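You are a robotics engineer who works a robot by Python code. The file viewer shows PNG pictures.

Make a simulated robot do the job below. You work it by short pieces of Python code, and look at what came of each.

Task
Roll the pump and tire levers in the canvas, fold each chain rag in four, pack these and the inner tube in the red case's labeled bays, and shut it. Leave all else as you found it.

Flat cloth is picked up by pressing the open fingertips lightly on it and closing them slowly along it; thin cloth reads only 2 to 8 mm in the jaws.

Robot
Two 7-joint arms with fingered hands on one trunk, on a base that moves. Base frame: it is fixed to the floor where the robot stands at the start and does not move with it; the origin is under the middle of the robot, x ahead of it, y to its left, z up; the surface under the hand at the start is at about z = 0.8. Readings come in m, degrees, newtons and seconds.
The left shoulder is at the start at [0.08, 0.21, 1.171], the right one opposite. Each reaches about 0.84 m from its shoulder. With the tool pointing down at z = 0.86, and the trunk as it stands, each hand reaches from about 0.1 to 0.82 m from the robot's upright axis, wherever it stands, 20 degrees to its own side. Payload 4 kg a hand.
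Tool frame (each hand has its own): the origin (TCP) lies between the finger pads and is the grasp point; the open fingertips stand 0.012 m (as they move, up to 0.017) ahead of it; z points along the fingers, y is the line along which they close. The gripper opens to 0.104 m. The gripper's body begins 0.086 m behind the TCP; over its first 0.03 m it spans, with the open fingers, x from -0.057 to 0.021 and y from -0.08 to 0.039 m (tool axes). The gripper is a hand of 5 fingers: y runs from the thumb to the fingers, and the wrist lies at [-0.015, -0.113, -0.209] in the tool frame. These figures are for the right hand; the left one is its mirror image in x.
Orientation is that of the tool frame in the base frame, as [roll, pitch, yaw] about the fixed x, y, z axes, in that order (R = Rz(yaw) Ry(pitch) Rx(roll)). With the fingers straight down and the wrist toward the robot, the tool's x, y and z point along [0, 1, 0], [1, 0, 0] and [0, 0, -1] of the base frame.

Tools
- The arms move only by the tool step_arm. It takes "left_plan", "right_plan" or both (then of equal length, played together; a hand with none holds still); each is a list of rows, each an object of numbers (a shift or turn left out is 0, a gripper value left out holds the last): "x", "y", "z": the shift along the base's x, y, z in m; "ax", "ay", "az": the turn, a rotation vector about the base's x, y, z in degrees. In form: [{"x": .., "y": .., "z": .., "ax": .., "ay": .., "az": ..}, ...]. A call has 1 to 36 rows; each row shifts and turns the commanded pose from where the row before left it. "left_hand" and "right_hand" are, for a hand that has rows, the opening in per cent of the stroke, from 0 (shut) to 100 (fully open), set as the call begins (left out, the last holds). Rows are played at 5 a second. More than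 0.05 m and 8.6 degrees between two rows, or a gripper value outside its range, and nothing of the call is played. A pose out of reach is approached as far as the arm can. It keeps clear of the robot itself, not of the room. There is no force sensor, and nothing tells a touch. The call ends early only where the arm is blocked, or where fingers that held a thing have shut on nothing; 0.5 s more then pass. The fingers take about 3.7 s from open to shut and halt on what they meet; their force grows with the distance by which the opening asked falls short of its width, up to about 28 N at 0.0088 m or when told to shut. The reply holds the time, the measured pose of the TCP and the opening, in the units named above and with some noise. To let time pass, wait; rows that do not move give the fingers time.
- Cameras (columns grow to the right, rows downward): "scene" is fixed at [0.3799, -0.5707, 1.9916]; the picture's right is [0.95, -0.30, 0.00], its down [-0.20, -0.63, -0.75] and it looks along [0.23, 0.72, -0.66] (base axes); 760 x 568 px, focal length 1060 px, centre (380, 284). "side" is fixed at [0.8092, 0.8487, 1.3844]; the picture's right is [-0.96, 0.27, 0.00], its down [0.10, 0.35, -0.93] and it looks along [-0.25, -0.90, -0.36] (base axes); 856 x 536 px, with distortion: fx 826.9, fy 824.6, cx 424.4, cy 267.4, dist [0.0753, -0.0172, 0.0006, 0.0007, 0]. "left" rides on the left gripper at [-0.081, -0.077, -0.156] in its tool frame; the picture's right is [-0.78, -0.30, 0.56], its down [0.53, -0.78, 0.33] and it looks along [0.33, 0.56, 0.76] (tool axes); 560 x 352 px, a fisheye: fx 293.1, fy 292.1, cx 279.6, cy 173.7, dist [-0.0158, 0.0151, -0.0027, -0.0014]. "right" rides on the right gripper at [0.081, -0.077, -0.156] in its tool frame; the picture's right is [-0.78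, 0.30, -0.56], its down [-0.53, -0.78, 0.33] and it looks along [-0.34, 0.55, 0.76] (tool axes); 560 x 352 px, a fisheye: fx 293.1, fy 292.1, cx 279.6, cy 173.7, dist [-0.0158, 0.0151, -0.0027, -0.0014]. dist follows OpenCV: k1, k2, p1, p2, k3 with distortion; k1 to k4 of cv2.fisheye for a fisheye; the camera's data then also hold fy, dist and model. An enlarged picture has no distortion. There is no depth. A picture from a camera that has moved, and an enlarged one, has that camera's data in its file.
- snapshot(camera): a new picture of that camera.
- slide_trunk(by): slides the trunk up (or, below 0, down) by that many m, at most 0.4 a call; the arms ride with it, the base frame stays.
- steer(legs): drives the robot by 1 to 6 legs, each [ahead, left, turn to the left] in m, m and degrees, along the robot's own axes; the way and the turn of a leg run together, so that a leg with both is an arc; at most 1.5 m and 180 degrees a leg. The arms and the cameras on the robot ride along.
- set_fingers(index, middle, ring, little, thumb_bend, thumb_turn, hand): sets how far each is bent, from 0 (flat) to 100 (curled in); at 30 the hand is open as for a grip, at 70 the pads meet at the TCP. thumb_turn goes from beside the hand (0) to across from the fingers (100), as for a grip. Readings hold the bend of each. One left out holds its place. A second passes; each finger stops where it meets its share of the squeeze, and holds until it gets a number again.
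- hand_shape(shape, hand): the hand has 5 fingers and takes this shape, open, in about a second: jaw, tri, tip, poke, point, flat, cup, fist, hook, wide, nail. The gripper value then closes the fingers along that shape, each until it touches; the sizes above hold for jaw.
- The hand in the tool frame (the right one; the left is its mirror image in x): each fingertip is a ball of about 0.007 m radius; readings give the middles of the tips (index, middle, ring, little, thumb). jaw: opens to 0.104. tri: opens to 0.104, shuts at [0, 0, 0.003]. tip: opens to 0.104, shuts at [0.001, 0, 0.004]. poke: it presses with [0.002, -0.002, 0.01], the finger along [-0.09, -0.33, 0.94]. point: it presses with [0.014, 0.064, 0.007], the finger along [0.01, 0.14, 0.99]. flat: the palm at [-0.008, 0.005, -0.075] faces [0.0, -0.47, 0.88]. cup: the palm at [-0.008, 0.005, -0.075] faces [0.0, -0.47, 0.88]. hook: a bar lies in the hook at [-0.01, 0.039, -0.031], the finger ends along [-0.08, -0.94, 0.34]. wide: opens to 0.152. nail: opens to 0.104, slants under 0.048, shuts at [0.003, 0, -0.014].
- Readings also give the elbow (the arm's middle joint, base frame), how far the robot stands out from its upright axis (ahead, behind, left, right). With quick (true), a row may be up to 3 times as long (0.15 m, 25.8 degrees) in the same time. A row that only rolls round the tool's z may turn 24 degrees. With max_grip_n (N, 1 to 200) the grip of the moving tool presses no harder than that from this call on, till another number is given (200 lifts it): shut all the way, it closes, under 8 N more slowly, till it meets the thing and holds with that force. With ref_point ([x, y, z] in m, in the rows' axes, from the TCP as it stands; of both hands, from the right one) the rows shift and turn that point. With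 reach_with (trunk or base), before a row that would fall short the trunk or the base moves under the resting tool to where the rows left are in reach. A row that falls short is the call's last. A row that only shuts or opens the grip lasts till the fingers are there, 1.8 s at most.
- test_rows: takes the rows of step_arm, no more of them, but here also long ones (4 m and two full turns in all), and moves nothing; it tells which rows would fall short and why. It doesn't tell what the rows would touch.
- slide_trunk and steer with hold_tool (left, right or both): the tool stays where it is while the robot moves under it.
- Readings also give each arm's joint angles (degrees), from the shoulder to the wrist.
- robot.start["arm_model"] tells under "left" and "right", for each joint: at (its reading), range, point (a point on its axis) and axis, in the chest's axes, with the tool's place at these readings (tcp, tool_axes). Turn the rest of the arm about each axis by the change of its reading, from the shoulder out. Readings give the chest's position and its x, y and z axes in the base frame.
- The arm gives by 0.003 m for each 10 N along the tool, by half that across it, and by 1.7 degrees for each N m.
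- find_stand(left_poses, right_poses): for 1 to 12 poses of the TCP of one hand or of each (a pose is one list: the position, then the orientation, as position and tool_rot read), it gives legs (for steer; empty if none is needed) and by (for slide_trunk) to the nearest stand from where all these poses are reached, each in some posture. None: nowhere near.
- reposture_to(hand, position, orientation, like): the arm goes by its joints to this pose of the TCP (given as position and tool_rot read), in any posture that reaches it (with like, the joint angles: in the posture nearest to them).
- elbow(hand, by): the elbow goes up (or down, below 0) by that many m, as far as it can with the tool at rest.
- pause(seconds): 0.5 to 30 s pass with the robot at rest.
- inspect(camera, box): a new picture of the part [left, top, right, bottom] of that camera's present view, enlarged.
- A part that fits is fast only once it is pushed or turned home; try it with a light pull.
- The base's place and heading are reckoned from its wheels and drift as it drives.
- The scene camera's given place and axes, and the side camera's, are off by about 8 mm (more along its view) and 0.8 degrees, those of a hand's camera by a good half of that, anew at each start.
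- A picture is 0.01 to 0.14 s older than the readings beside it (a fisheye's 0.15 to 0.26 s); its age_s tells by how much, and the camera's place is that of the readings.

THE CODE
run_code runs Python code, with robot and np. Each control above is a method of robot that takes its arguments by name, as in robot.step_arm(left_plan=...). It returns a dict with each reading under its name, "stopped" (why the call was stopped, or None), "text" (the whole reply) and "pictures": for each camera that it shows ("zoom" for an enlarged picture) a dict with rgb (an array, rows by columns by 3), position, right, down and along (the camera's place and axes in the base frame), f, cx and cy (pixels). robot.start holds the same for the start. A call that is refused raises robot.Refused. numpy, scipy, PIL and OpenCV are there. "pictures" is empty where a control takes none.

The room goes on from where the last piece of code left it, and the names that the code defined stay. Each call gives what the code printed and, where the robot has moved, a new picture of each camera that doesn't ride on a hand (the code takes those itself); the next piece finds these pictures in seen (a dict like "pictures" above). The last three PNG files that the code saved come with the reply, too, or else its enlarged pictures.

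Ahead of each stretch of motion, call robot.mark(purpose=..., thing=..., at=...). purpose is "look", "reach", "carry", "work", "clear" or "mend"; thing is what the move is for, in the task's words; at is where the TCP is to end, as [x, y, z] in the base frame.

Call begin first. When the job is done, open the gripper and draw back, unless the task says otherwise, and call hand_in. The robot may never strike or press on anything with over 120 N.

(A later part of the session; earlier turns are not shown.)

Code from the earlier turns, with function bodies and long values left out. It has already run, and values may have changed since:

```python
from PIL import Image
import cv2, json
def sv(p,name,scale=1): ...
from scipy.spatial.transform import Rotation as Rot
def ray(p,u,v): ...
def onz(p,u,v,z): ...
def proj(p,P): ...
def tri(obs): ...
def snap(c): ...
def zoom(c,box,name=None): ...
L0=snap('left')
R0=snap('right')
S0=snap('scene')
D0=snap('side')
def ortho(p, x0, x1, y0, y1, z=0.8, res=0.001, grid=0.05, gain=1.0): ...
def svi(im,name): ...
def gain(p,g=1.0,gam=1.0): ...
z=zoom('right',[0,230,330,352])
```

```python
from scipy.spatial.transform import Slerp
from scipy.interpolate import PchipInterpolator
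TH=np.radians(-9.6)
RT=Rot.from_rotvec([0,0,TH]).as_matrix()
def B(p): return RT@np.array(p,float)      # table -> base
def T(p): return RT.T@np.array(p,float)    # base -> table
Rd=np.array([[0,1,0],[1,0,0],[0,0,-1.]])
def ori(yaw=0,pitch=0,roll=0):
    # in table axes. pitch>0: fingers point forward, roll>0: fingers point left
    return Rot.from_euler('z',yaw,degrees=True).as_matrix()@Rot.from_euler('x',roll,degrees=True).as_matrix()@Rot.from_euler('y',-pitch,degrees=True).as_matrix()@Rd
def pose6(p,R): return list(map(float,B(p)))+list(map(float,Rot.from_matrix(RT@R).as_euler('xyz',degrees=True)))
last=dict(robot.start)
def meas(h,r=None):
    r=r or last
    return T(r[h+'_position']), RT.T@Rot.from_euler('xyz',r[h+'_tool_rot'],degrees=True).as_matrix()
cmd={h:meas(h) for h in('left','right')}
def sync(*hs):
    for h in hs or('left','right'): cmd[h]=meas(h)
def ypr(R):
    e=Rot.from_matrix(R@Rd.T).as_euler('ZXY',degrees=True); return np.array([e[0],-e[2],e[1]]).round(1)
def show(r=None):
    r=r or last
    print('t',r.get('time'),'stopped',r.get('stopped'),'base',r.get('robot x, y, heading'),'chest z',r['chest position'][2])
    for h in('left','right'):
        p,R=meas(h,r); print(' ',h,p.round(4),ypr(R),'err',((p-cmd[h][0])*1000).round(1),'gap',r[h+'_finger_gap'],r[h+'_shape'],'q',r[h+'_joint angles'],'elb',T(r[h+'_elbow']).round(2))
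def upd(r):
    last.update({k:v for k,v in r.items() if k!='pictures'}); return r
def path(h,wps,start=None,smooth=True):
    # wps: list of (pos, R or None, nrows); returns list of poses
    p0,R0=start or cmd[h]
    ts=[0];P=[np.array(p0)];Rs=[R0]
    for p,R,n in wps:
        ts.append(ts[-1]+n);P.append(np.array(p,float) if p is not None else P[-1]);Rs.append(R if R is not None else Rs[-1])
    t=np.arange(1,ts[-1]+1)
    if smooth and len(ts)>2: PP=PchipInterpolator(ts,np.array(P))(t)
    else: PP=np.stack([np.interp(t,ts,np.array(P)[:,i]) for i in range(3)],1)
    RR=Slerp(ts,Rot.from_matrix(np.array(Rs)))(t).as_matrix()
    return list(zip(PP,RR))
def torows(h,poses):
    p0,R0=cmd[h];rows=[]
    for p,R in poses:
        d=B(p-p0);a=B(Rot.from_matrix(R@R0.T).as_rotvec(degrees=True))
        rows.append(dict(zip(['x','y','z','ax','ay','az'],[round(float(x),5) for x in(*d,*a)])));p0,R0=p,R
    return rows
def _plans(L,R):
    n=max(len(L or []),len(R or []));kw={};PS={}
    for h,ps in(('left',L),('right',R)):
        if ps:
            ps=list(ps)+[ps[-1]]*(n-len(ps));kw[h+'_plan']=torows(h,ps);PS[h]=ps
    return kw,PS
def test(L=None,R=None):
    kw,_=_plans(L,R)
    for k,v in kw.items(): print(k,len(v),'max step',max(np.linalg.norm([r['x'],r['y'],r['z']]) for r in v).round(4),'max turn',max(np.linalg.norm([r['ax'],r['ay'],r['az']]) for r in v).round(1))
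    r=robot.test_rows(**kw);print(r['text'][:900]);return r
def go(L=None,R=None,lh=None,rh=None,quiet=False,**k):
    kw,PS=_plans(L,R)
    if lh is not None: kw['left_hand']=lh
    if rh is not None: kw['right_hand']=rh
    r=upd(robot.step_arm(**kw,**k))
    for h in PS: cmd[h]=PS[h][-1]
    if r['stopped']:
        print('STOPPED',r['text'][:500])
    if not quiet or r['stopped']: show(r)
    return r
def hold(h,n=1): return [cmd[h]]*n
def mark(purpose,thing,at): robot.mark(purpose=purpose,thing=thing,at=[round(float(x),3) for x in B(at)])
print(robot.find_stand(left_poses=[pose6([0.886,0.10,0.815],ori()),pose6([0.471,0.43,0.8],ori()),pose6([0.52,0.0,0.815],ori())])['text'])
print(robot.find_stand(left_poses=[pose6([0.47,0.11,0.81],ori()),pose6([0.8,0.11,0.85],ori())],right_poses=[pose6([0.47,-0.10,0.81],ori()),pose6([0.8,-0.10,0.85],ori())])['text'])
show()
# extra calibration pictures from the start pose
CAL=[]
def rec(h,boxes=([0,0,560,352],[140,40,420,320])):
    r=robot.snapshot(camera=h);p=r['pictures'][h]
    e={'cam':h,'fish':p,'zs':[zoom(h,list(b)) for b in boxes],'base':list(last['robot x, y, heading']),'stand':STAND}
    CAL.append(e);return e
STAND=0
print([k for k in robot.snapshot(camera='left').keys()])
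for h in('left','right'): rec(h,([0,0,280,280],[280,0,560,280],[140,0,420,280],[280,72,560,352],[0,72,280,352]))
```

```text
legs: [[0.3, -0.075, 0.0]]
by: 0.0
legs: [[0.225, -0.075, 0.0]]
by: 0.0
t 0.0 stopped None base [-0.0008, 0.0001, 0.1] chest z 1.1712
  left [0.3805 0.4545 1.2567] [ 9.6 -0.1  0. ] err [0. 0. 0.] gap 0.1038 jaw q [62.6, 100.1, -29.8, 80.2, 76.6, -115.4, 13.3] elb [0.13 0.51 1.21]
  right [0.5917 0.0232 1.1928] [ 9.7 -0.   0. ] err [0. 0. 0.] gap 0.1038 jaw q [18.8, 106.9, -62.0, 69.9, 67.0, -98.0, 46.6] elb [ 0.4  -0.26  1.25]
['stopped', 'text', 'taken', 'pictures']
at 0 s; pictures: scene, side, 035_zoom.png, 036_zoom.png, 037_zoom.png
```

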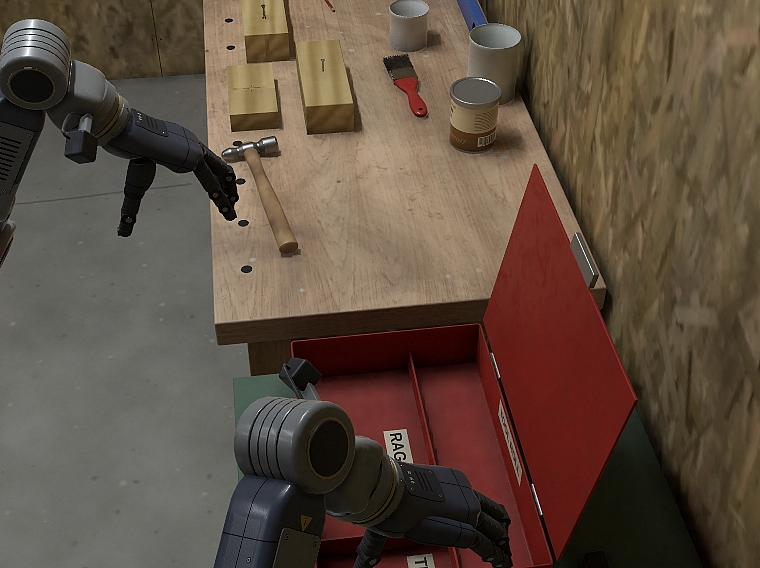

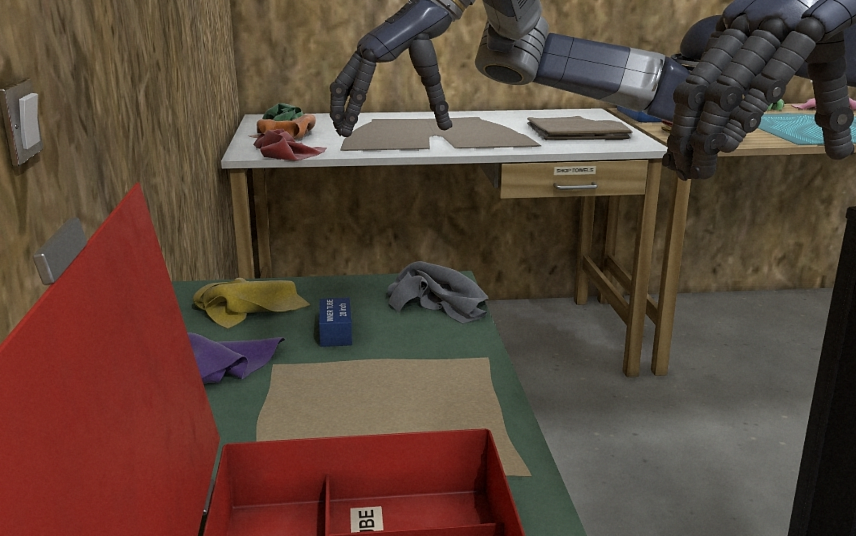

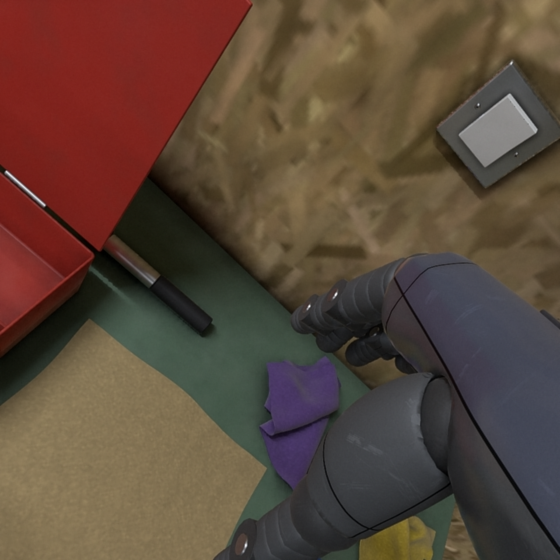

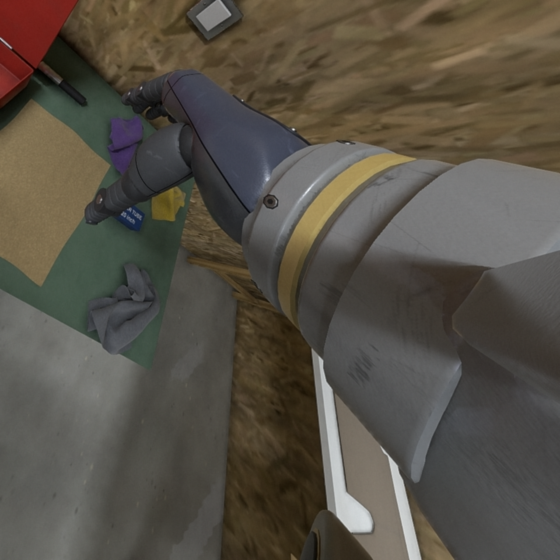

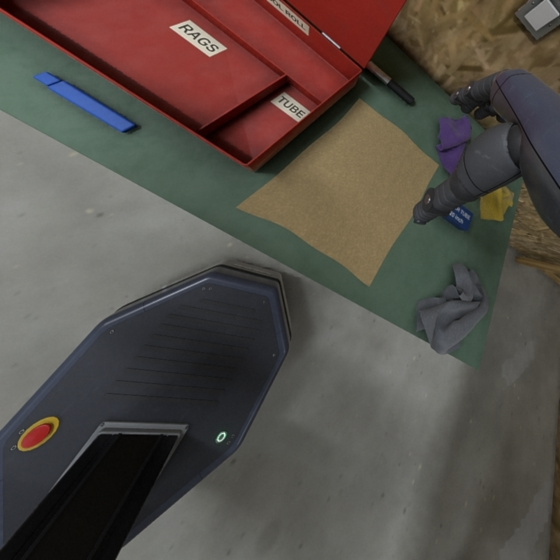

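```python
from scipy.optimize import least_squares
AM=robot.start['arm_model']
def fk(h,q):
    m=AM[h];R=np.eye(3);t=np.zeros(3);pts=[]
    for i in range(7):
        a=np.array(m['axis'][i]);a=a/np.linalg.norm(a);c=np.array(m['point'][i])
        pts.append(R@c+t)
        th=np.radians(q[i]-m['at'][i]);K=np.array([[0,-a[2],a[1]],[a[2],0,-a[0]],[-a[1],a[0],0]])
        Ri=np.eye(3)+np.sin(th)*K+(1-np.cos(th))*K@K
        t=R@(c-Ri@c)+t;R=R@Ri
    return R@np.array(m['tcp'])+t,R@np.array(m['tool_axes']).T,np.array(pts)
def ik(h,p,R,base,q0=None,marg=3):
    # base=(u,v,chest z,heading in table frame)
    Rb=Rot.from_euler('z',base[3] if len(base)>3 else 0,degrees=True).as_matrix()
    pc=Rb.T@(np.array(p)-np.array([base[0],base[1],base[2]]))-[0.004,0.001,0];Rc=Rb.T@R
    rg=np.array(AM[h]['range']);lo=rg[:,0]+marg;hi=rg[:,1]-marg
    q0=np.clip(np.array(q0 if q0 is not None else last[h+'_joint angles']),lo+.1,hi-.1)
    def f(q):
        a,b,_=fk(h,q);return np.r_[(a-pc)*1000,Rot.from_matrix(b@Rc.T).as_rotvec(degrees=True)*3,(q-q0)*0.003]
    s=least_squares(f,q0,bounds=(lo,hi));e=f(s.x)
    pts=fk(h,s.x)[2]@Rb.T+np.array(base[:3])
    return s.x.round(0),round(np.linalg.norm(e[:3]),1),round(np.linalg.norm(e[3:6])/3,1),pts[3].round(2)
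for bu in(0.14,0.18,0.22):
  for cz in(1.171,1.27):
    print('base',bu,cz)
    for h,p,R in[('left',[0.886,0.09,0.815],ori()),('left',[0.886,0.09,0.815],ori(0,15)),('left',[0.886,0.09,0.95],ori(0,15)),('left',[0.471,0.43,0.8],ori()),('left',[0.46,0.12,0.81],ori()),('right',[0.46,-0.1,0.81],ori()),('left',[0.53,0.02,0.81],ori()),('left',[0.78,0.12,0.86],ori())]:
        print('  ',h,p,ypr(R),*ik(h,p,R,(bu,-0.02,cz)))
```

```text
base 0.14 1.171
   left [0.886, 0.09, 0.815] [-0. -0.  0.] [  2.  69. -61.  25.  40. -48.  26.] 0.0 0.0 [0.49 0.22 1.05]
   left [0.886, 0.09, 0.815] [-0. 15.  0.] [ 11.  58. -61.  44.  15. -41.  44.] 0.0 0.0 [0.46 0.25 1.  ]
   left [0.886, 0.09, 0.95] [-0. 15.  0.] [ 15.  70. -61.  56.  26. -57.  39.] 0.0 0.0 [0.48 0.28 1.06]
   left [0.471, 0.43, 0.8] [-0. -0.  0.] [ 86.   9. -26. 105.  35. -91. -51.] 0.0 0.0 [0.21 0.22 0.87]
   left [0.46, 0.12, 0.81] [-0. -0.  0.] [  70.   54. -133.  133.   -0.  -82.   81.] 0.0 0.0 [0.29 0.43 1.01]
   right [0.46, -0.1, 0.81] [-0. -0.  0.] [  35.   64. -126.  128.   12.  -92.  107.] 0.0 0.0 [ 0.43 -0.4   1.05]
   left [0.53, 0.02, 0.81] [-0. -0.  0.] [  35.   43. -103.  114.    6.  -92.   76.] 0.0 0.0 [0.37 0.33 0.96]
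   left [0.78, 0.12, 0.86] [-0. -0.  0.] [ 27.  58. -67.  72.  30. -69.  38.] 0.0 0.0 [0.43 0.32 1.01]
base 0.14 1.27
   left [0.886, 0.09, 0.815] [-0. -0.  0.] [ -8.  63. -20.   5.   7. -30.  18.] 7.6 2.0 [0.47 0.16 1.12]
   left [0.886, 0.09, 0.815] [-0. 15.  0.] [  1.  55. -59.  22.   8. -23.  52.] 0.0 0.0 [0.46 0.21 1.09]
   left [0.886, 0.09, 0.95] [-0. 15.  0.] [ 13.  60. -62.  49.  18. -46.  42.] 0.0 0.0 [0.46 0.26 1.11]
   left [0.471, 0.43, 0.8] [-0. -0.  0.] [ 79.   2. -18.  92.  33. -76. -64.] 0.0 0.0 [0.21 0.18 0.97]
   left [0.46, 0.12, 0.81] [-0. -0.  0.] [  66.   52. -144.  115.   -9.  -70.   93.] 2.2 1.0 [0.31 0.42 1.1 ]
   right [0.46, -0.1, 0.81] [-0. -0.  0.] [  35.   56. -139.  112.    0.  -80.  114.] 0.0 0.0 [ 0.42 -0.39  1.12]
   left [0.53, 0.02, 0.81] [-0. -0.  0.] [  42.   36. -115.  100.   -4.  -76.   81.] 0.0 0.0 [0.34 0.33 1.03]
   left [0.78, 0.12, 0.86] [-0. -0.  0.] [ 25.  49. -67.  62.  23. -56.  37.] 0.0 0.0 [0.41 0.3  1.07]
base 0.18 1.171
   left [0.886, 0.09, 0.815] [-0. -0.  0.] [ 11.  62. -63.  45.  33. -55.  34.] 0.0 0.0 [0.51 0.26 1.03]
   left [0.886, 0.09, 0.815] [-0. 15.  0.] [ 18.  52. -63.  58.  10. -47.  46.] 0.0 0.0 [0.47 0.28 0.98]
   left [0.886, 0.09, 0.95] [-0. 15.  0.] [ 20.  66. -63.  69.  23. -63.  43.] 0.0 0.0 [0.5  0.3  1.04]
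   left [0.471, 0.43, 0.8] [-0. -0.  0.] [ 86.   5. -18. 109.  36. -96. -59.] 0.0 0.0 [0.25 0.2  0.87]
   left [0.46, 0.12, 0.81] [-0. -0.  0.] [  67.   57. -144.  137.   -7.  -86.   92.] 0.0 0.0 [0.35 0.43 1.02]
   right [0.46, -0.1, 0.81] [-0. -0.  0.] [  30.   63. -132.  132.    9.  -99.  116.] 0.0 0.0 [ 0.49 -0.38  1.05]
   left [0.53, 0.02, 0.81] [-0. -0.  0.] [  36.   44. -110.  120.    4.  -96.   84.] 0.0 0.0 [0.42 0.33 0.96]
   left [0.78, 0.12, 0.86] [-0. -0.  0.] [ 32.  55. -70.  83.  28. -74.  41.] 0.0 0.0 [0.45 0.33 0.99]
base 0.18 1.27
   left [0.886, 0.09, 0.815] [-0. -0.  0.] [  4.  58. -62.  27.  32. -39.  33.] 0.0 0.0 [0.5  0.22 1.1 ]
   left [0.886, 0.09, 0.815] [-0. 15.  0.] [ 10.  46. -58.  41.  -1. -32.  53.] 0.0 0.0 [0.46 0.24 1.06]
   left [0.886, 0.09, 0.95] [-0. 15.  0.] [ 19.  55. -64.  63.  13. -52.  45.] 0.0 0.0 [0.48 0.28 1.09]
   left [0.471, 0.43, 0.8] [-0. -0.  0.] [ 104.   82. -144.   94.   36.   -3.   38.] 3.2 1.4 [0.17 0.48 1.24]
   left [0.46, 0.12, 0.81] [-0. -0.  0.] [  57.   53. -144.  118.   -2.  -79.   99.] 13.5 6.3 [0.38 0.41 1.11]
   right [0.46, -0.1, 0.81] [-0. -0.  0.] [  36.   52. -144.  115.   -5.  -86.  116.] 0.1 0.0 [ 0.45 -0.39  1.1 ]
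   left [0.53, 0.02, 0.81] [-0. -0.  0.] [  42.   39. -124.  105.   -6.  -80.   90.] 0.0 0.0 [0.39 0.33 1.04]
   left [0.78, 0.12, 0.86] [-0. -0.  0.] [ 32.  44. -71.  74.  19. -61.  40.] 0.0 0.0 [0.42 0.31 1.05]
base 0.22 1.171
   left [0.886, 0.09, 0.815] [-0. -0.  0.] [ 18.  57. -66.  59.  28. -61.  39.] 0.0 0.0 [0.53 0.28 1.  ]
   left [0.886, 0.09, 0.815] [-0. 15.  0.] [ 24.  47. -67.  70.   6. -52.  48.] 0.0 0.0 [0.48 0.29 0.96]
   left [0.886, 0.09, 0.95] [-0. 15.  0.] [ 25.  62. -65.  80.  21. -69.  46.] 0.0 0.0 [0.53 0.32 1.03]
   left [0.471, 0.43, 0.8] [-0. -0.  0.] [  88.    3.  -11.  111.   37. -101.  -66.] 0.0 0.0 [0.29 0.18 0.87]
   left [0.46, 0.12, 0.81] [-0. -0.  0.] [  40.   65. -144.  139.    4.  -99.  117.] 8.6 3.9 [0.5  0.38 1.06]
   right [0.46, -0.1, 0.81] [-0. -0.  0.] [  22.   59. -137.  134.    7. -107.  125.] 0.0 0.0 [ 0.54 -0.34  1.03]
   left [0.53, 0.02, 0.81] [-0. -0.  0.] [  34.   44. -117.  124.    1. -101.   92.] 0.0 0.0 [0.47 0.32 0.96]
   left [0.78, 0.12, 0.86] [-0. -0.  0.] [ 38.  51. -74.  93.  25. -78.  44.] 0.0 0.0 [0.47 0.35 0.98]
base 0.22 1.27
   left [0.886, 0.09, 0.815] [-0. -0.  0.] [ 13.  51. -65.  45.  23. -47.  40.] 0.0 0.0 [0.51 0.26 1.07]
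   left [0.886, 0.09, 0.815] [-0. 15.  0.] [ 18.  39. -62.  55.  -5. -37.  53.] 0.0 0.0 [0.47 0.26 1.03]
   left [0.886, 0.09, 0.95] [-0. 15.  0.] [ 25.  50. -67.  74.  10. -57.  47.] 0.0 0.0 [0.5  0.3  1.07]
   left [0.471, 0.43, 0.8] [-0. -0.  0.] [ 104.   84. -144.   95.   81.   -8.   -6.] 17.3 7.7 [0.21 0.48 1.26]
   left [0.46, 0.12, 0.81] [-0. -0.  0.] [  40.   54. -144.  120.    5.  -91.  112.] 23.5 10.7 [0.48 0.36 1.11]
   right [0.46, -0.1, 0.81] [-0. -0.  0.] [  22.   52. -144.  116.    2.  -96.  128.] 6.5 3.0 [ 0.52 -0.33  1.1 ]
   left [0.53, 0.02, 0.81] [-0. -0.  0.] [  40.   40. -132.  109.   -8.  -85.   99.] 0.0 0.0 [0.44 0.33 1.05]
   left [0.78, 0.12, 0.86] [-0. -0.  0.] [ 39.  39. -77.  83.  15. -64.  41.] 0.0 0.0 [0.43 0.32 1.04]
at 0 s; pictures: none, as the robot has not moved
```

```python
def drive_to(u,v,head=-9.6,**k):
    x0,y0,h0=last['robot x, y, heading'];t=B([u,v,0]);d=np.array([t[0]-x0,t[1]-y0,0]);turn=head-h0
    a=Rot.from_euler('z',-(h0+turn/2),degrees=True).apply(d)
    r=upd(robot.steer(legs=[[round(float(a[0]),4),round(float(a[1]),4),round(float(turn),2)]],**k));sync()
    global STAND;STAND+=1
    x,y,h=r['robot x, y, heading'];print('base in table frame',T([x,y,0]).round(3),h);show(r);return r
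mark('reach','pump',[0.886,0.09,0.815])
r=drive_to(0.14,-0.02)
print(r['text'])
eL=rec('left');eR=rec('right')
sv(eL['zs'][0],'z1.png');sv(eR['zs'][0],'z2.png')
```

```text
base in table frame [ 0.138 -0.021  0.   ] -10.1
t 2.1 stopped None base [0.1327, -0.0433, -10.1] chest z 1.1712
  left [0.5919 0.3595 1.2568] [-0.5 -0.2 -0.1] err [0. 0. 0.] gap 0.1038 jaw q [62.6, 100.1, -29.8, 80.2, 76.6, -115.5, 13.4] elb [0.35 0.46 1.21]
  right [ 0.7239 -0.102   1.1925] [-0.5 -0.1 -0.1] err [0. 0. 0.] gap 0.1038 jaw q [18.8, 106.9, -62.0, 69.9, 67.1, -98.1, 46.6] elb [ 0.48 -0.34  1.25]
time: 2.1
left_position: [0.6436, 0.2557, 1.2568]
left_tool_rot: [-179.8, 0.1, 79.9]
left_finger_gap: 0.1038
left_shape: jaw
left_bend: [30.0, 30.0, 30.0, 30.0, 30.0, 97.0]
left_fingertips: [[-0.0062, 0.0583, 0.0019], [0.0117, 0.0589, 0.0043], [0.0277, 0.0594, -0.0002], [0.0431, 0.0569, -0.0189], [0.0004, -0.059, 0.0017]]
left_joint angles: [62.6, 100.1, -29.8, 80.2, 76.6, -115.5, 13.4]
left_elbow: [0.422, 0.392, 1.207]
right_position: [0.6968, -0.2213, 1.1925]
right_tool_rot: [-179.9, 0.1, 79.9]
right_finger_gap: 0.1038
right_shape: jaw
right_bend: [30.0, 30.0, 30.0, 30.0, 30.0, 97.0]
right_fingertips: [[0.0059, 0.0573, 0.003], [-0.0112, 0.0583, 0.004], [-0.0277, 0.0591, 0.0], [-0.0424, 0.0576, -0.0192], [0.0011, -0.0595, 0.0017]]
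right_joint angles: [18.8, 106.9, -62.0, 69.9, 67.1, -98.1, 46.6]
right_elbow: [0.419, -0.42, 1.249]
trunk travel left (down, up): [-0.546, 0.294]
robot x, y, heading: [0.1327, -0.0433, -10.1]
stands out: [0.66, 0.27, 0.55, 0.39]
chest position: [0.1359, -0.043, 1.1712]
chest axes: [[0.9844, -0.1757, -0.003], [0.1757, 0.9844, -0.0008], [0.0031, 0.0002, 1.0]]
at 2 s; pictures: scene, side, z1.png, z2.png
```

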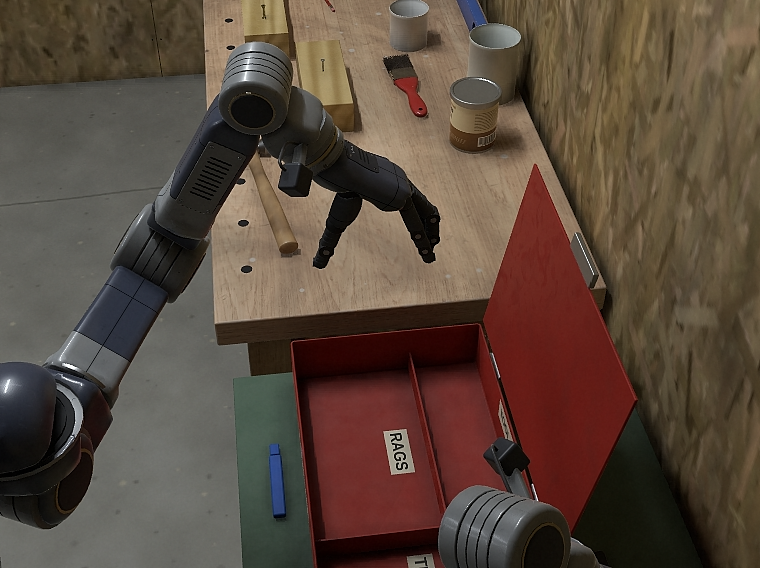

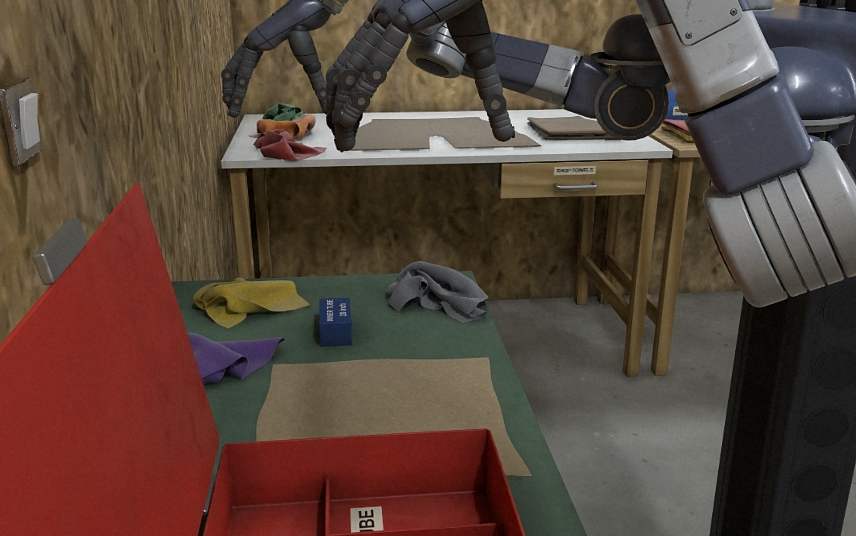

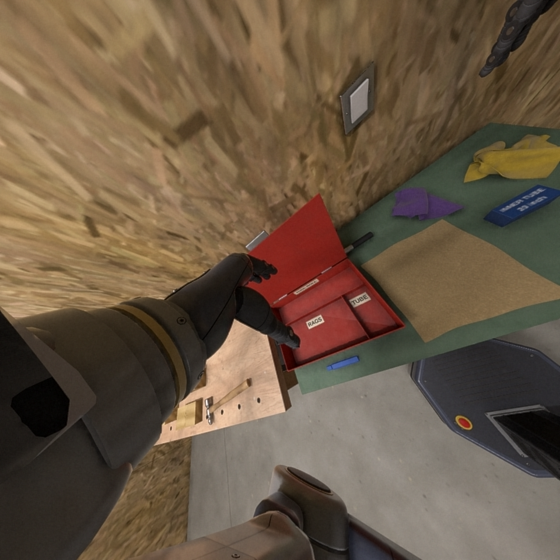

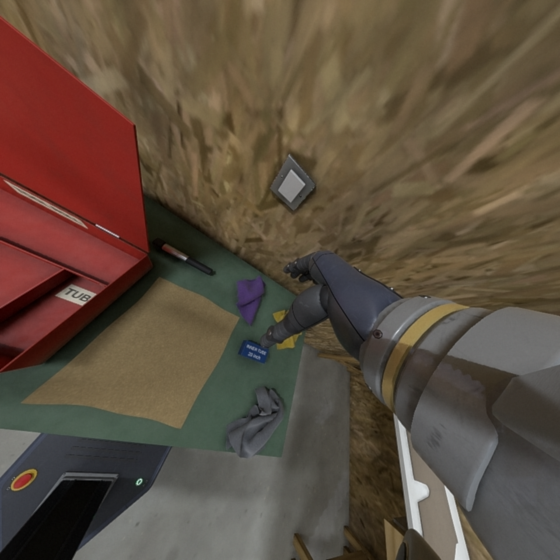

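```python
CORR={}   # camera corrections, filled in later
def tt(p):
    # picture with its camera data turned into the table frame
    q=dict(p)
    for k in('position','right','down','along'): q[k]=T(p[k])
    return q
def look(cam,P,half,name=None,g=1.0,gam=1.0):
    # enlarge round the table-frame point P, half = half width in m
    f=tt(snap(cam));H,W=f['rgb'].shape[:2]
    uv=proj(f,P)[0];d=np.linalg.norm(np.array(P)-f['position']);s=np.arctan(half/d)*f['f']
    c=np.clip(uv,[4,4],[W-4,H-4]);s=s+np.linalg.norm(uv-c)
    sx=min(s,c[0],W-c[0]);sy=min(s,c[1],H-c[1])
    if max(sx,sy)<s:
        if c[0]<s or c[0]>W-s: 
            c[1]=np.clip(c[1],min(s,H/2),max(H-s,H/2));sy=min(s,H/2)
        sx=min(s,c[0],W-c[0])
    box=[int(round(x)) for x in(c[0]-sx,c[1]-sy,c[0]+sx,c[1]+sy)]
    z=tt(zoom(cam,box));z['cam']=cam
    if name: svi(gain(z,g,gam),name)
    return z
a=look('right',[0.886,0.14,0.81],0.2,'z1.png',1.4,0.8)
b=look('right',[0.85,-0.2,0.81],0.2,'z2.png',1.4,0.8)
c=look('right',[0.52,-0.36,0.81],0.18,'z3.png',1.4,0.8)
```

```text
at 2 s; pictures: z1.png, z2.png, z3.png
```

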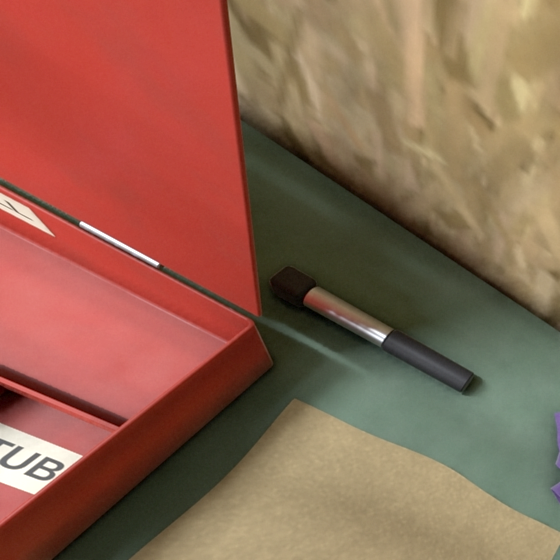

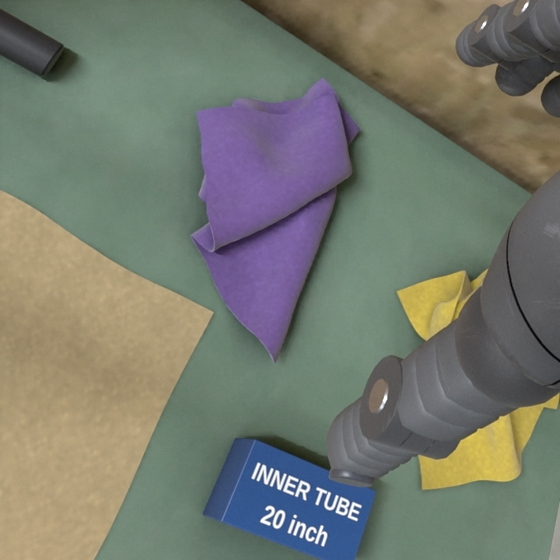

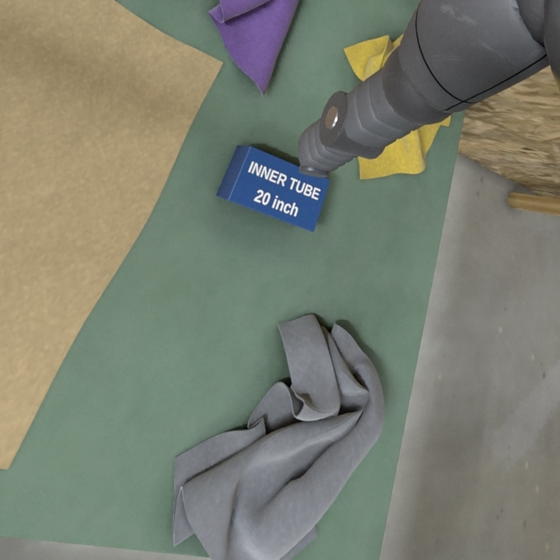

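```python
Lp=path('left',[([0.66,0.15,1.16],ori(0,6),6),([0.85,0.07,1.0],ori(0,12),7)])
Rp=path('right',[([0.57,-0.25,1.06],ori(0,0),9)])
test(Lp,Rp)
mark('reach','pump',[0.886,0.09,0.815])
go(Lp,Rp,lh=65)
eL=rec('left');eR=rec('right')
svi(gain(eL['zs'][0],1.3,0.8),'z1.png');svi(gain(eL['zs'][1],1.3,0.8),'z2.png');svi(gain(eR['zs'][0],1.3,0.8),'z3.png')
```

```text
left_plan 13 max step 0.0472 max turn 1.0
right_plan 13 max step 0.0279 max turn 0.1
every row is in reach
left fingertips at the last pose, as now bent (base frame): [[0.904, -0.089, 1.01], [0.908, -0.073, 1.009], [0.911, -0.056, 1.013], [0.907, -0.04, 1.031], [0.792, -0.064, 0.987]]
right fingertips at the last pose, as now bent (base frame): [[0.577, -0.346, 1.058], [0.575, -0.363, 1.057], [0.573, -0.38, 1.061], [0.568, -0.395, 1.08], [0.461, -0.333, 1.059]]
t 5.9 stopped None base [0.1326, -0.0433, -10.1] chest z 1.1682
  left [0.849  0.069  1.0011] [-0.2 12.   0. ] err [-1.  -1.   1.1] gap 0.0679 jaw q [20.1, 84.8, -78.3, 65.4, 44.3, -63.9, 50.4] elb [0.49 0.31 1.14]
  right [ 0.5699 -0.2517  1.0606] [0.  0.1 0.1] err [-0.1 -1.7  0.6] gap 0.1038 jaw q [61.5, 82.7, -58.2, 121.1, 68.9, -98.5, 48.7] elb [ 0.34 -0.5   1.12]
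at 6 s; pictures: scene, side, z1.png, z2.png, z3.png
```

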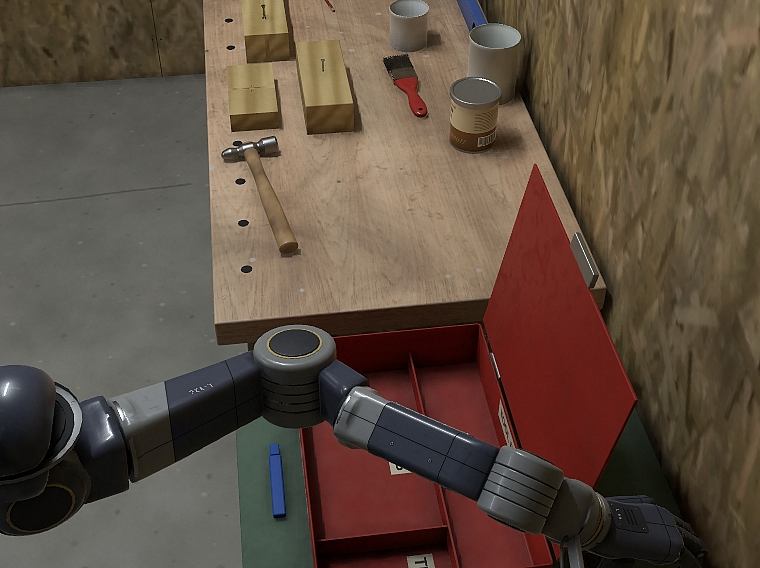

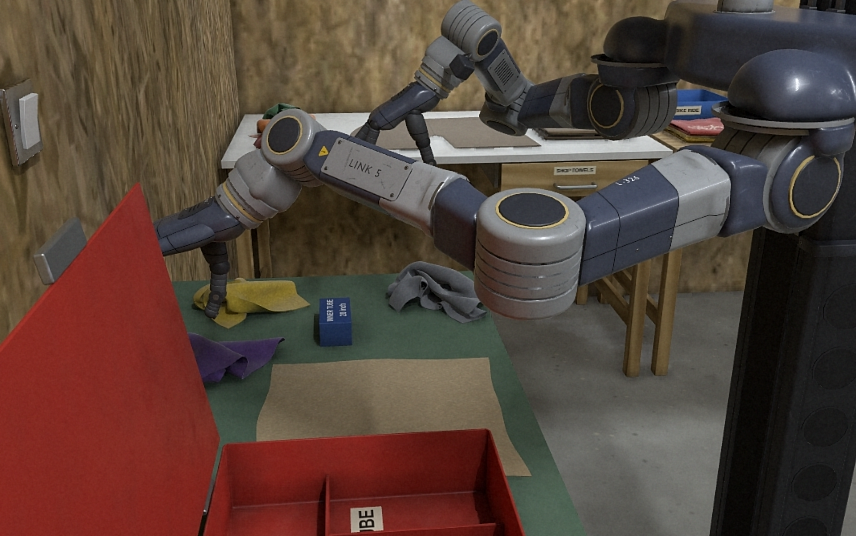

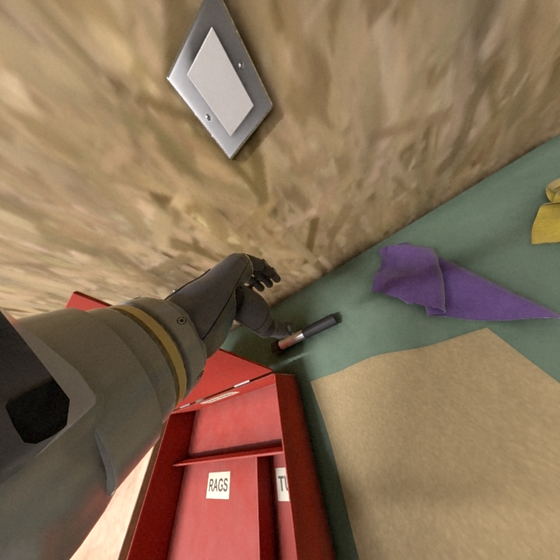

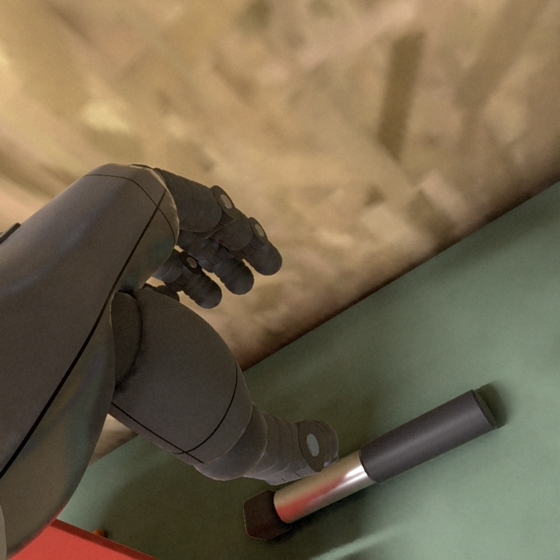

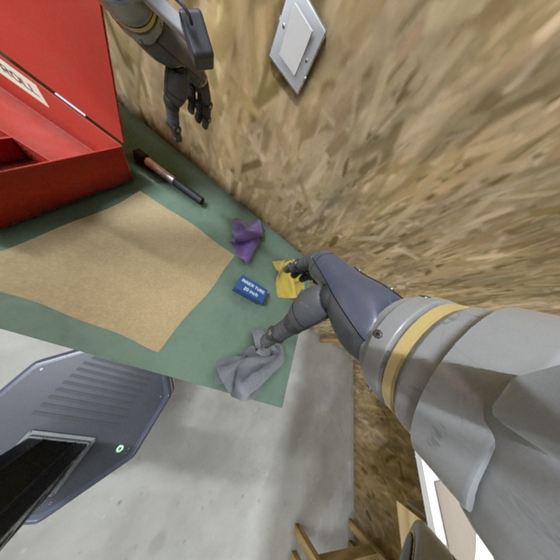

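```python
zz=tt(eL['zs'][1]);P=onz(zz,103,533,0.805);print(P)
a=look('left',P,0.12,'z1.png',1.8,0.7)
b=look('left',[0.886,0.14,0.81],0.14,'z2.png',1.4,0.8)
c=look('right',[0.886,0.14,0.81],0.14,'z3.png',1.4,0.8)
```

```text
[0.9299 0.4306 0.805 ]
at 6 s; pictures: z1.png, z2.png, z3.png
```

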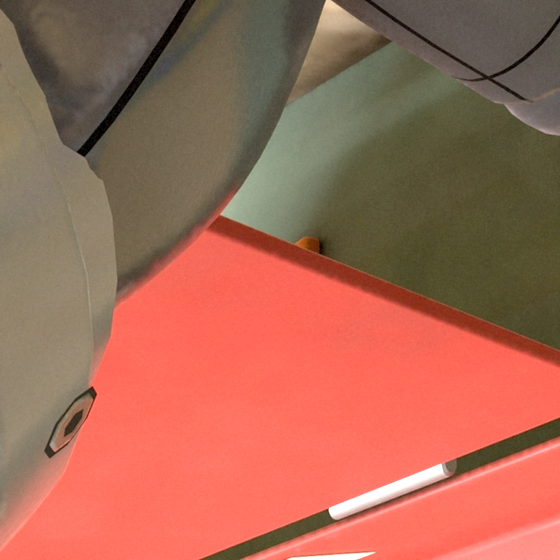

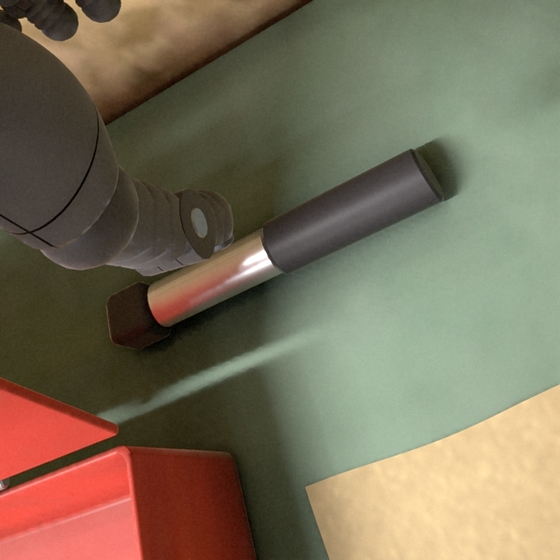

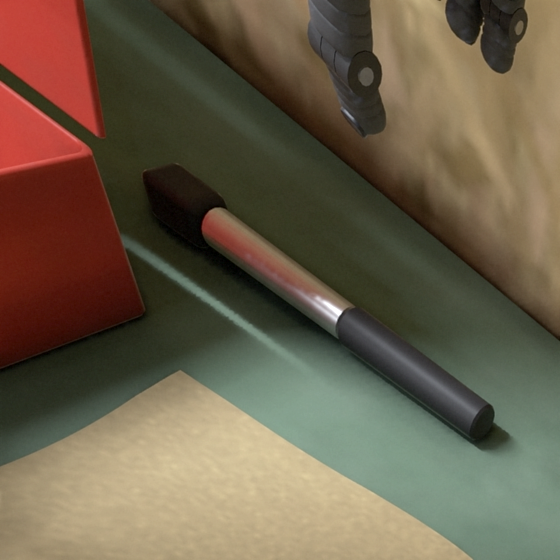

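```python
sift=cv2.SIFT_create(contrastThreshold=0.012)
def plane_img(p,kind,res):
    if kind=='wall':
        a=np.arange(0.9,-0.9,-res);b=np.arange(1.5,0.8,-res);Bb,Aa=np.meshgrid(b,a,indexing='ij')
        P=np.stack([np.full(Aa.size,1.005),Aa.ravel(),Bb.ravel()],1)
    else:
        a=np.arange(0.7,-0.55,-res);b=np.arange(1.02,0.4,-res);Bb,Aa=np.meshgrid(b,a,indexing='ij')
        P=np.stack([Bb.ravel(),Aa.ravel(),np.full(Aa.size,0.8)],1)
    uv=proj(p,P).astype(np.float32);H,W=p['rgb'].shape[:2]
    ok=(((P-p['position'])@p['along'])>0.02)&(uv[:,0]>3)&(uv[:,0]<W-3)&(uv[:,1]>3)&(uv[:,1]<H-3)
    uv[~ok]=-10;sh=Aa.shape
    im=cv2.remap(p['rgb'],uv[:,0].reshape(sh),uv[:,1].reshape(sh),cv2.INTER_CUBIC)
    return im,cv2.erode(ok.reshape(sh).astype(np.uint8),np.ones((15,15))),P.reshape(*sh,3)
def feats(p,kind,res=0.002):
    im,m,P=plane_img(p,kind,res)
    g=cv2.cvtColor(im,cv2.COLOR_RGB2GRAY).astype(np.float32);g=np.log(g+8);g=g-cv2.GaussianBlur(g,(0,0),15)
    g=np.clip(128+g*250,0,255).astype(np.uint8)
    k,d=sift.detectAndCompute(g,m)
    if not k: return np.zeros((0,3)),None
    xy=np.array([x.pt for x in k],np.float32)
    return P[0,0]+xy[:,:1]*(P[0,1]-P[0,0])+xy[:,1:]*(P[1,0]-P[0,0]),d
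views=[]
for i,e in enumerate(CAL):
    ims=[tt(e['fish'])]+[tt(z) for z in e['zs']]
    views.append({'cam':e['cam'],'stand':e['stand'],'ref':ims[0],'ims':ims})
for c,p in(('side',D0),('scene',S0)): views.append({'cam':c,'stand':0,'ref':tt(p),'ims':[tt(p)]})
def addfeats(v):
    for kind in('wall',):
        fs=[feats(p,kind) for p in v['ims']];fs=[f for f in fs if f[1] is not None]
        v[kind]=(np.concatenate([f[0] for f in fs]),np.concatenate([f[1] for f in fs])) if fs else None
for v in views: addfeats(v)
def match(a,b,kind,tol=0.05):
    if a[kind] is None or b[kind] is None: return np.zeros((0,2,3))
    Pa,da=a[kind];Pb,db=b[kind]
    D=np.sqrt(np.maximum((da**2).sum(1)[:,None]+(db**2).sum(1)[None]-2*da@db.T,0))
    from scipy.spatial.distance import cdist
    D[cdist(Pa,Pb)>tol]=1e4
    j=D.argmin(1);i=np.arange(len(Pa));ok=(D[i,j]<230)&(D.argmin(0)[j]==i)
    M=np.stack([Pa[ok],Pb[j[ok]]],1)
    if len(M)<10: return M[:0]
    ax=[1,2] if kind=='wall' else [0,1]
    Hh,inl=cv2.findHomography(M[:,0][:,ax]*1000,M[:,1][:,ax]*1000,cv2.RANSAC,2.0)
    if inl is None or inl.sum()<12: return M[:0]
    return M[inl[:,0]>0]
MS={}
for i in range(len(views)):
    for j in range(i+1,len(views)):
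        M=match(views[i],views[j],'wall')
        if len(M): MS[i,j]=M;print(i,views[i]['cam'],j,views[j]['cam'],len(M),((M[:,1]-M[:,0]).mean(0)*1000).round(1))
```

```text
0 left 1 right 298 [  0.  -12.9   9.1]
0 left 2 left 606 [  0.  -10.5   5.1]
0 left 3 right 126 [  0.  -22.6  16.7]
0 left 4 left 186 [  0.  -21.8   1.1]
0 left 5 right 120 [  0.  -27.6   6.4]
0 left 7 scene 226 [ 0.   7.9 13.1]
1 right 2 left 289 [ 0.   5.9 -3.2]
1 right 3 right 622 [  0.  -10.1   1.9]
1 right 4 left 184 [  0.  -13.5 -10.9]
1 right 5 right 226 [  0.  -16.8  -7.9]
1 right 6 side 57 [ 0.  41.4  2. ]
1 right 7 scene 18 [ 0.  21.6  8.6]
2 left 3 right 201 [  0.  -17.1   8.4]
2 left 4 left 188 [  0.  -15.3  -4.8]
2 left 5 right 151 [  0.  -21.9   0.4]
2 left 6 side 21 [ 0.  38.1 11.2]
2 left 7 scene 112 [ 0.  16.9  7.7]
3 right 4 left 151 [  0.    2.7 -12.8]
3 right 5 right 272 [  0.   -7.5 -10.2]
3 right 7 scene 24 [ 0.  36.8 -7.8]
4 left 5 right 150 [  0.  -13.1   0.1]
at 6 s; pictures: none, as the robot has not moved
```

```python
def best_im(v,P):
    best=None
    for p in v['ims']:
        H,W=p['rgb'].shape[:2];d=np.array(P)-p['position']
        if d@p['along']<0.03: continue
        uv=proj(p,[P,np.array(P)+[0.002,0,0],np.array(P)+[0,0.002,0]])
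        if 8<uv[0,0]<W-8 and 8<uv[0,1]<H-8:
            a,b=uv[1]-uv[0],uv[2]-uv[0];s=abs(a[0]*b[1]-a[1]*b[0])
            if best is None or s>best[0]: best=(s,p)
    return best[1] if best else None
def corner(p,P,half=0.035,res=0.0005):
    im=ortho(p,P[0]-half,P[0]+half,P[1]-half,P[1]+half,z=P[2],res=res,grid=0).astype(np.float32)
    ch=(im[...,0]-im[...,1])/(im.sum(2)+10);ch=cv2.GaussianBlur(ch,(0,0),1.5)
    m=(ch>(np.percentile(ch,3)+np.percentile(ch,97))/2)
    c=np.array([0.61,0.012]);d=np.sign(np.array(P[:2])-c)
    r,cc=np.nonzero(m);U=P[0]+half-r*res;V=P[1]+half-cc*res;k=np.argmax(U*d[0]+V*d[1])
    q=cv2.cornerSubPix(ch,np.array([[[cc[k],r[k]]]],np.float32),(14,14),(4,4),(3,50,0.01))[0,0]
    vis=np.clip(im*1.3,0,255).astype(np.uint8).copy();cv2.circle(vis,(int(q[0]),int(q[1])),2,(255,0,0),-1)
    return np.array([P[0]+half-q[1]*res,P[1]+half-q[0]*res,P[2]]),vis[:140,:140]
CC=[[0.774,0.150,0.8],[0.453,0.167,0.8],[0.772,-0.138,0.8],[0.45,-0.14,0.8]]
rows=[];CO={}
for k,P in enumerate(CC):
    row=[]
    for i,v in enumerate(views[:7]):
        p=best_im(v,P)
        if p is None: row.append(np.zeros((140,140,3),np.uint8));continue
        X,vis=corner(p,P);CO[k,i]=X;row.append(vis)
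    rows.append(np.hstack(row))
svi(np.vstack(rows),'z1.png')
for k in CO: print(k,CO[k])
```

```text
(0, 0) [0.809 0.185 0.8  ]
(0, 1) [0.8001 0.1833 0.8   ]
(0, 2) [0.809 0.185 0.8  ]
(0, 3) [0.8028 0.1829 0.8   ]
(0, 4) [0.8085 0.185  0.8   ]
(0, 5) [0.7987 0.1821 0.8   ]
(0, 6) [0.809  0.1825 0.8   ]
(1, 0) [0.4509 0.1735 0.8   ]
(1, 1) [0.4185 0.202  0.8   ]
(1, 2) [0.454  0.1703 0.8   ]
(1, 3) [0.4185 0.202  0.8   ]
(1, 6) [0.479 0.202 0.8  ]
(2, 0) [ 0.8002 -0.1668  0.8   ]
(2, 1) [ 0.8017 -0.169   0.8   ]
(2, 2) [ 0.807  -0.1725  0.8   ]
(2, 3) [ 0.8024 -0.1657  0.8   ]
(2, 4) [ 0.8013 -0.1678  0.8   ]
(2, 5) [ 0.8009 -0.1663  0.8   ]
(2, 6) [ 0.807  -0.1725  0.8   ]
(3, 1) [ 0.4224 -0.1734  0.8   ]
(3, 3) [ 0.4155 -0.1745  0.8   ]
(3, 5) [ 0.4155 -0.1205  0.8   ]
(3, 6) [ 0.445  -0.1427  0.8   ]
at 6 s; pictures: z1.png
```

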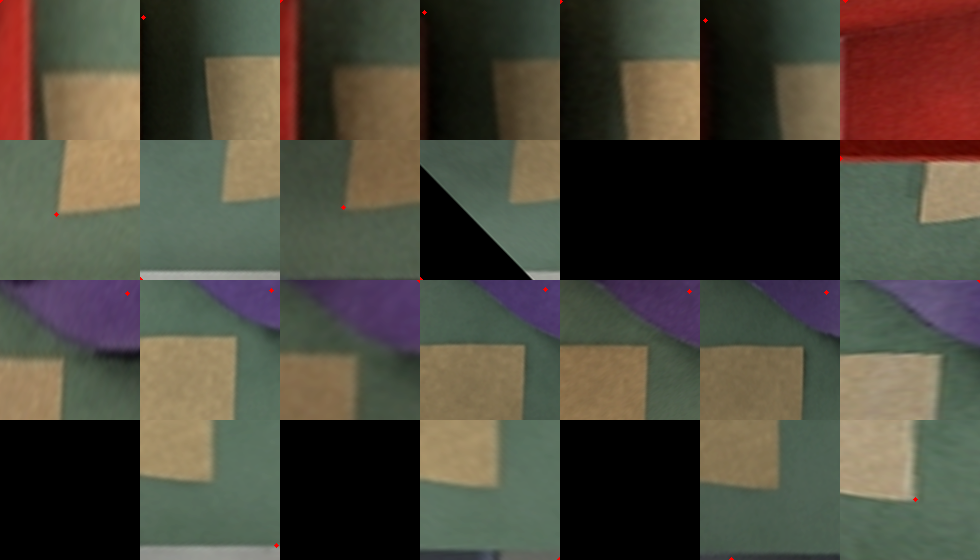

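```python
man={0:{0:(43,73),1:(65,58),2:(53,67),3:(72,60),4:(61,61),5:(74,65)},1:{0:(59,73),1:(82,63),2:(65,69),3:(89,64),6:(80,83)},
2:{0:(64,78),1:(97,57),2:(78,76),3:(105,65),4:(87,66),5:(103,67),6:(102,74)},3:{1:(73,62),3:(79,67),5:(79,68),6:(75,79)}}
TP=[{i:np.array([CC[k][0]+0.035-r*0.0005,CC[k][1]+0.035-c*0.0005,0.8]) for i,(c,r) in d.items()} for k,d in man.items()]
cams=['left','right','side','scene']
def axes(p): return np.stack([p['right'],p['down'],p['along']],1)
def solve_cal(ztab_prior=(0.8,0.01),verbose=True):
    ns=max(v['stand'] for v in views)
    def unpack(x): return {c:x[6*i:6*i+6] for i,c in enumerate(cams)},x[24:28],np.vstack([np.zeros(3),x[28:].reshape(-1,3)])
    def rays(x,i,P):
        C,pl,dr=unpack(x);v=views[i];A=axes(v['ref']);c=C[v['cam']]
        o=v['ref']['position'];d=P-o;d=d/np.linalg.norm(d,axis=-1,keepdims=True)
        d=Rot.from_rotvec(A@c[3:]).apply(d);o=o+A@c[:3]
        s=dr[v['stand']];Rz=Rot.from_rotvec([0,0,s[2]])
        return Rz.apply(o)+[s[0],s[1],0],Rz.apply(d)
    def res(x,parts=False):
        C,pl,dr=unpack(x);out=[];n=np.array([1,pl[1],pl[2]])
        for (i,j),M in MS.items():
            M=M[::max(1,len(M)//60)];Q=[]
            for k,vi in enumerate((i,j)):
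                o,d=rays(x,vi,M[:,k]);Q.append(o+d*((pl[0]-n@(o-[0,0,1]))/(d@n))[:,None])
            out.append(((Q[0]-Q[1])[:,1:]/0.004).ravel())
        w=np.concatenate(out);out=[]
        for tp in TP:
            Q=[]
            for i,P in tp.items():
                o,d=rays(x,i,P);Q.append(o+d*(pl[3]-o[2])/d[2])
            Q=np.array(Q);out.append(((Q-Q.mean(0))[:,:2]/0.0008).ravel())
        t=np.concatenate(out)
        pr=[np.r_[C[c][:3]/(0.003 if i<2 else 0.007),C[c][3:]/np.radians(0.35 if i<2 else 0.6)] for i,c in enumerate(cams)]
        pr=np.concatenate(pr+[(np.diff(dr,axis=0)/[0.004,0.004,0.008]).ravel(),[pl[2]/0.002,(pl[3]-ztab_prior[0])/ztab_prior[1]]])
        if parts: return w*4,t*0.8
        return np.r_[w,t,pr]
    x0=np.zeros(28+3*ns);x0[24]=1.005;x0[27]=0.8
    s=least_squares(res,x0,loss='soft_l1',x_scale=0.01)
    sd=np.sqrt(np.diag(np.linalg.inv(s.jac.T@s.jac)));C,pl,dr=unpack(s.x);Cs,pls,drs=unpack(sd)
    if verbose:
        for c in cams: print(c,(C[c][:3]*1000).round(1),np.degrees(C[c][3:]).round(2),'+-',(Cs[c][:3]*1000).round(1),np.degrees(Cs[c][3:]).round(2))
        print('planes',pl,pls);print('drift',dr);w,t=res(s.x,True);print('rms mm wall',w.std(),'table',t.std())
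    return C,pl,dr
CORR,PL,DR=solve_cal()
```

```text
left [-1.  -0.1 -1.3] [ 0.27  0.29 -0.42] +- [2.  2.  1.8] [0.06 0.05 0.04]
right [-1.2 -0.9  0.7] [ 0.02 -0.21  0.21] +- [2.1 1.9 1.8] [0.06 0.06 0.06]
side [-12.5   0.3  -0.6] [-0.19  0.23  0.06] +- [3.1 3.2 2.3] [0.14 0.12 0.08]
scene [  8.4  -1.5 -10.7] [-0.73  0.41 -0.39] +- [3.2 3.6 3.2] [0.12 0.11 0.09]
planes [ 1.0299 -0.0019  0.0052  0.7983] [0.0019 0.0013 0.0019 0.002 ]
drift [[0.     0.     0.    ]
 [0.002  0.0006 0.0048]]
rms mm wall 1.0623410370723008 table 0.5075373681710449
at 6 s; pictures: none, as the robot has not moved
```

```python
ZT=0.7985
def cc(p,cam):
    q=dict(p);A=axes(p);c=CORR[cam]
    # same small rotation in the camera's own axes: take axes of the mounted camera
    A0=p.get('A0',A);Rc=Rot.from_rotvec(A0@c[3:]).as_matrix()
    q['position']=p['position']+A0@c[:3]
    for k in('right','down','along'): q[k]=Rc@p[k]
    if cam in('side','scene'):
        s=DR[-1];Rz=Rot.from_rotvec([0,0,-s[2]]).as_matrix()
        q['position']=Rz@(q['position']-[s[0],s[1],0])
        for k in('right','down','along'): q[k]=Rz@q[k]
    q['cam']=cam;return q
def csnap(cam): return cc(tt(snap(cam)),cam)
def czoom(cam,box,f=None):
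    f=f or tt(snap(cam));z=tt(zoom(cam,box));z['A0']=axes(f);return cc(z,cam)
def look(cam,P,half,name=None,g=1.0,gam=1.0):
    f=tt(snap(cam));H,W=f['rgb'].shape[:2]
    uv=proj(cc(f,cam),P)[0];d=np.linalg.norm(np.array(P)-f['position']);s=np.arctan(half/d)*f['f']
    c=np.clip(uv,[6,6],[W-6,H-6]);s=s+np.linalg.norm(uv-c)
    sx=min(s,c[0],W-c[0]);sy=min(s,c[1],H-c[1])
    if max(sx,sy)<s:
        if sy>=sx: c[1]=np.clip(c[1],min(s,H/2),max(H-s,H/2));sy=min(s,H/2)
        else: c[0]=np.clip(c[0],min(s,W/2),max(W-s,W/2));sx=min(s,W/2)
    box=[int(round(x)) for x in(c[0]-sx,c[1]-sy,c[0]+sx,c[1]+sy)]
    z=czoom(cam,box,f)
    if name: svi(gain(z,g,gam),name)
    return z
def fix(z,cam,f=None):
    z=dict(z);z['A0']=axes(f or tt(snap(cam)));return cc(z,cam)
bL=fix(b,'left');cR=fix(c,'right');aL=fix(a,'left')
print('pump grip end',tri([(bL,429,175),(cR,484,420)]))
print('grip/barrel',tri([(bL,275,251),(cR,348,324)]))
print('barrel/head',tri([(bL,158,304),(cR,214,224)]))
print('lid low corner',tri([(bL,119,431),(cR,104,136)]))
print('rim corner',tri([(bL,130,447),(cR,93,151)]))
print('case foot',tri([(bL,235,453),(cR,145,314)]))
print('canvas',tri([(bL,305,486),(cR,180,371)]))
print('orange',onz(aL,312,243,0.803))
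cS=cc(tt(S0),'scene');cD=cc(tt(D0),'side')
print('lid top right',tri([(cS,637,401),(cD,139,182)]))
cL0=cc(tt(L0),'left')
print('lid top left',tri([(cS,535,164),(cL0,405/2,88/2)]))
svi(ortho(bL,0.75,1.0,-0.05,0.3,z=0.812,res=0.0005,gain=1.5),'z1.png')
svi(ortho(cR,0.75,1.0,-0.05,0.3,z=0.812,res=0.0005,gain=1.5),'z2.png')
```

```text
Traceback (most recent call last):
  File "code18", line 31, in <module>
    bL=fix(b,'left');cR=fix(c,'right');aL=fix(a,'left')
                        ~~~^^^^^^^^^^^
  File "code18", line 30, in fix
    z=dict(z);z['A0']=axes(f or tt(snap(cam)));return cc(z,cam)
ValueError: dictionary update sequence element #0 has length 1; 2 is required
at 6 s; pictures: none, as the robot has not moved
```

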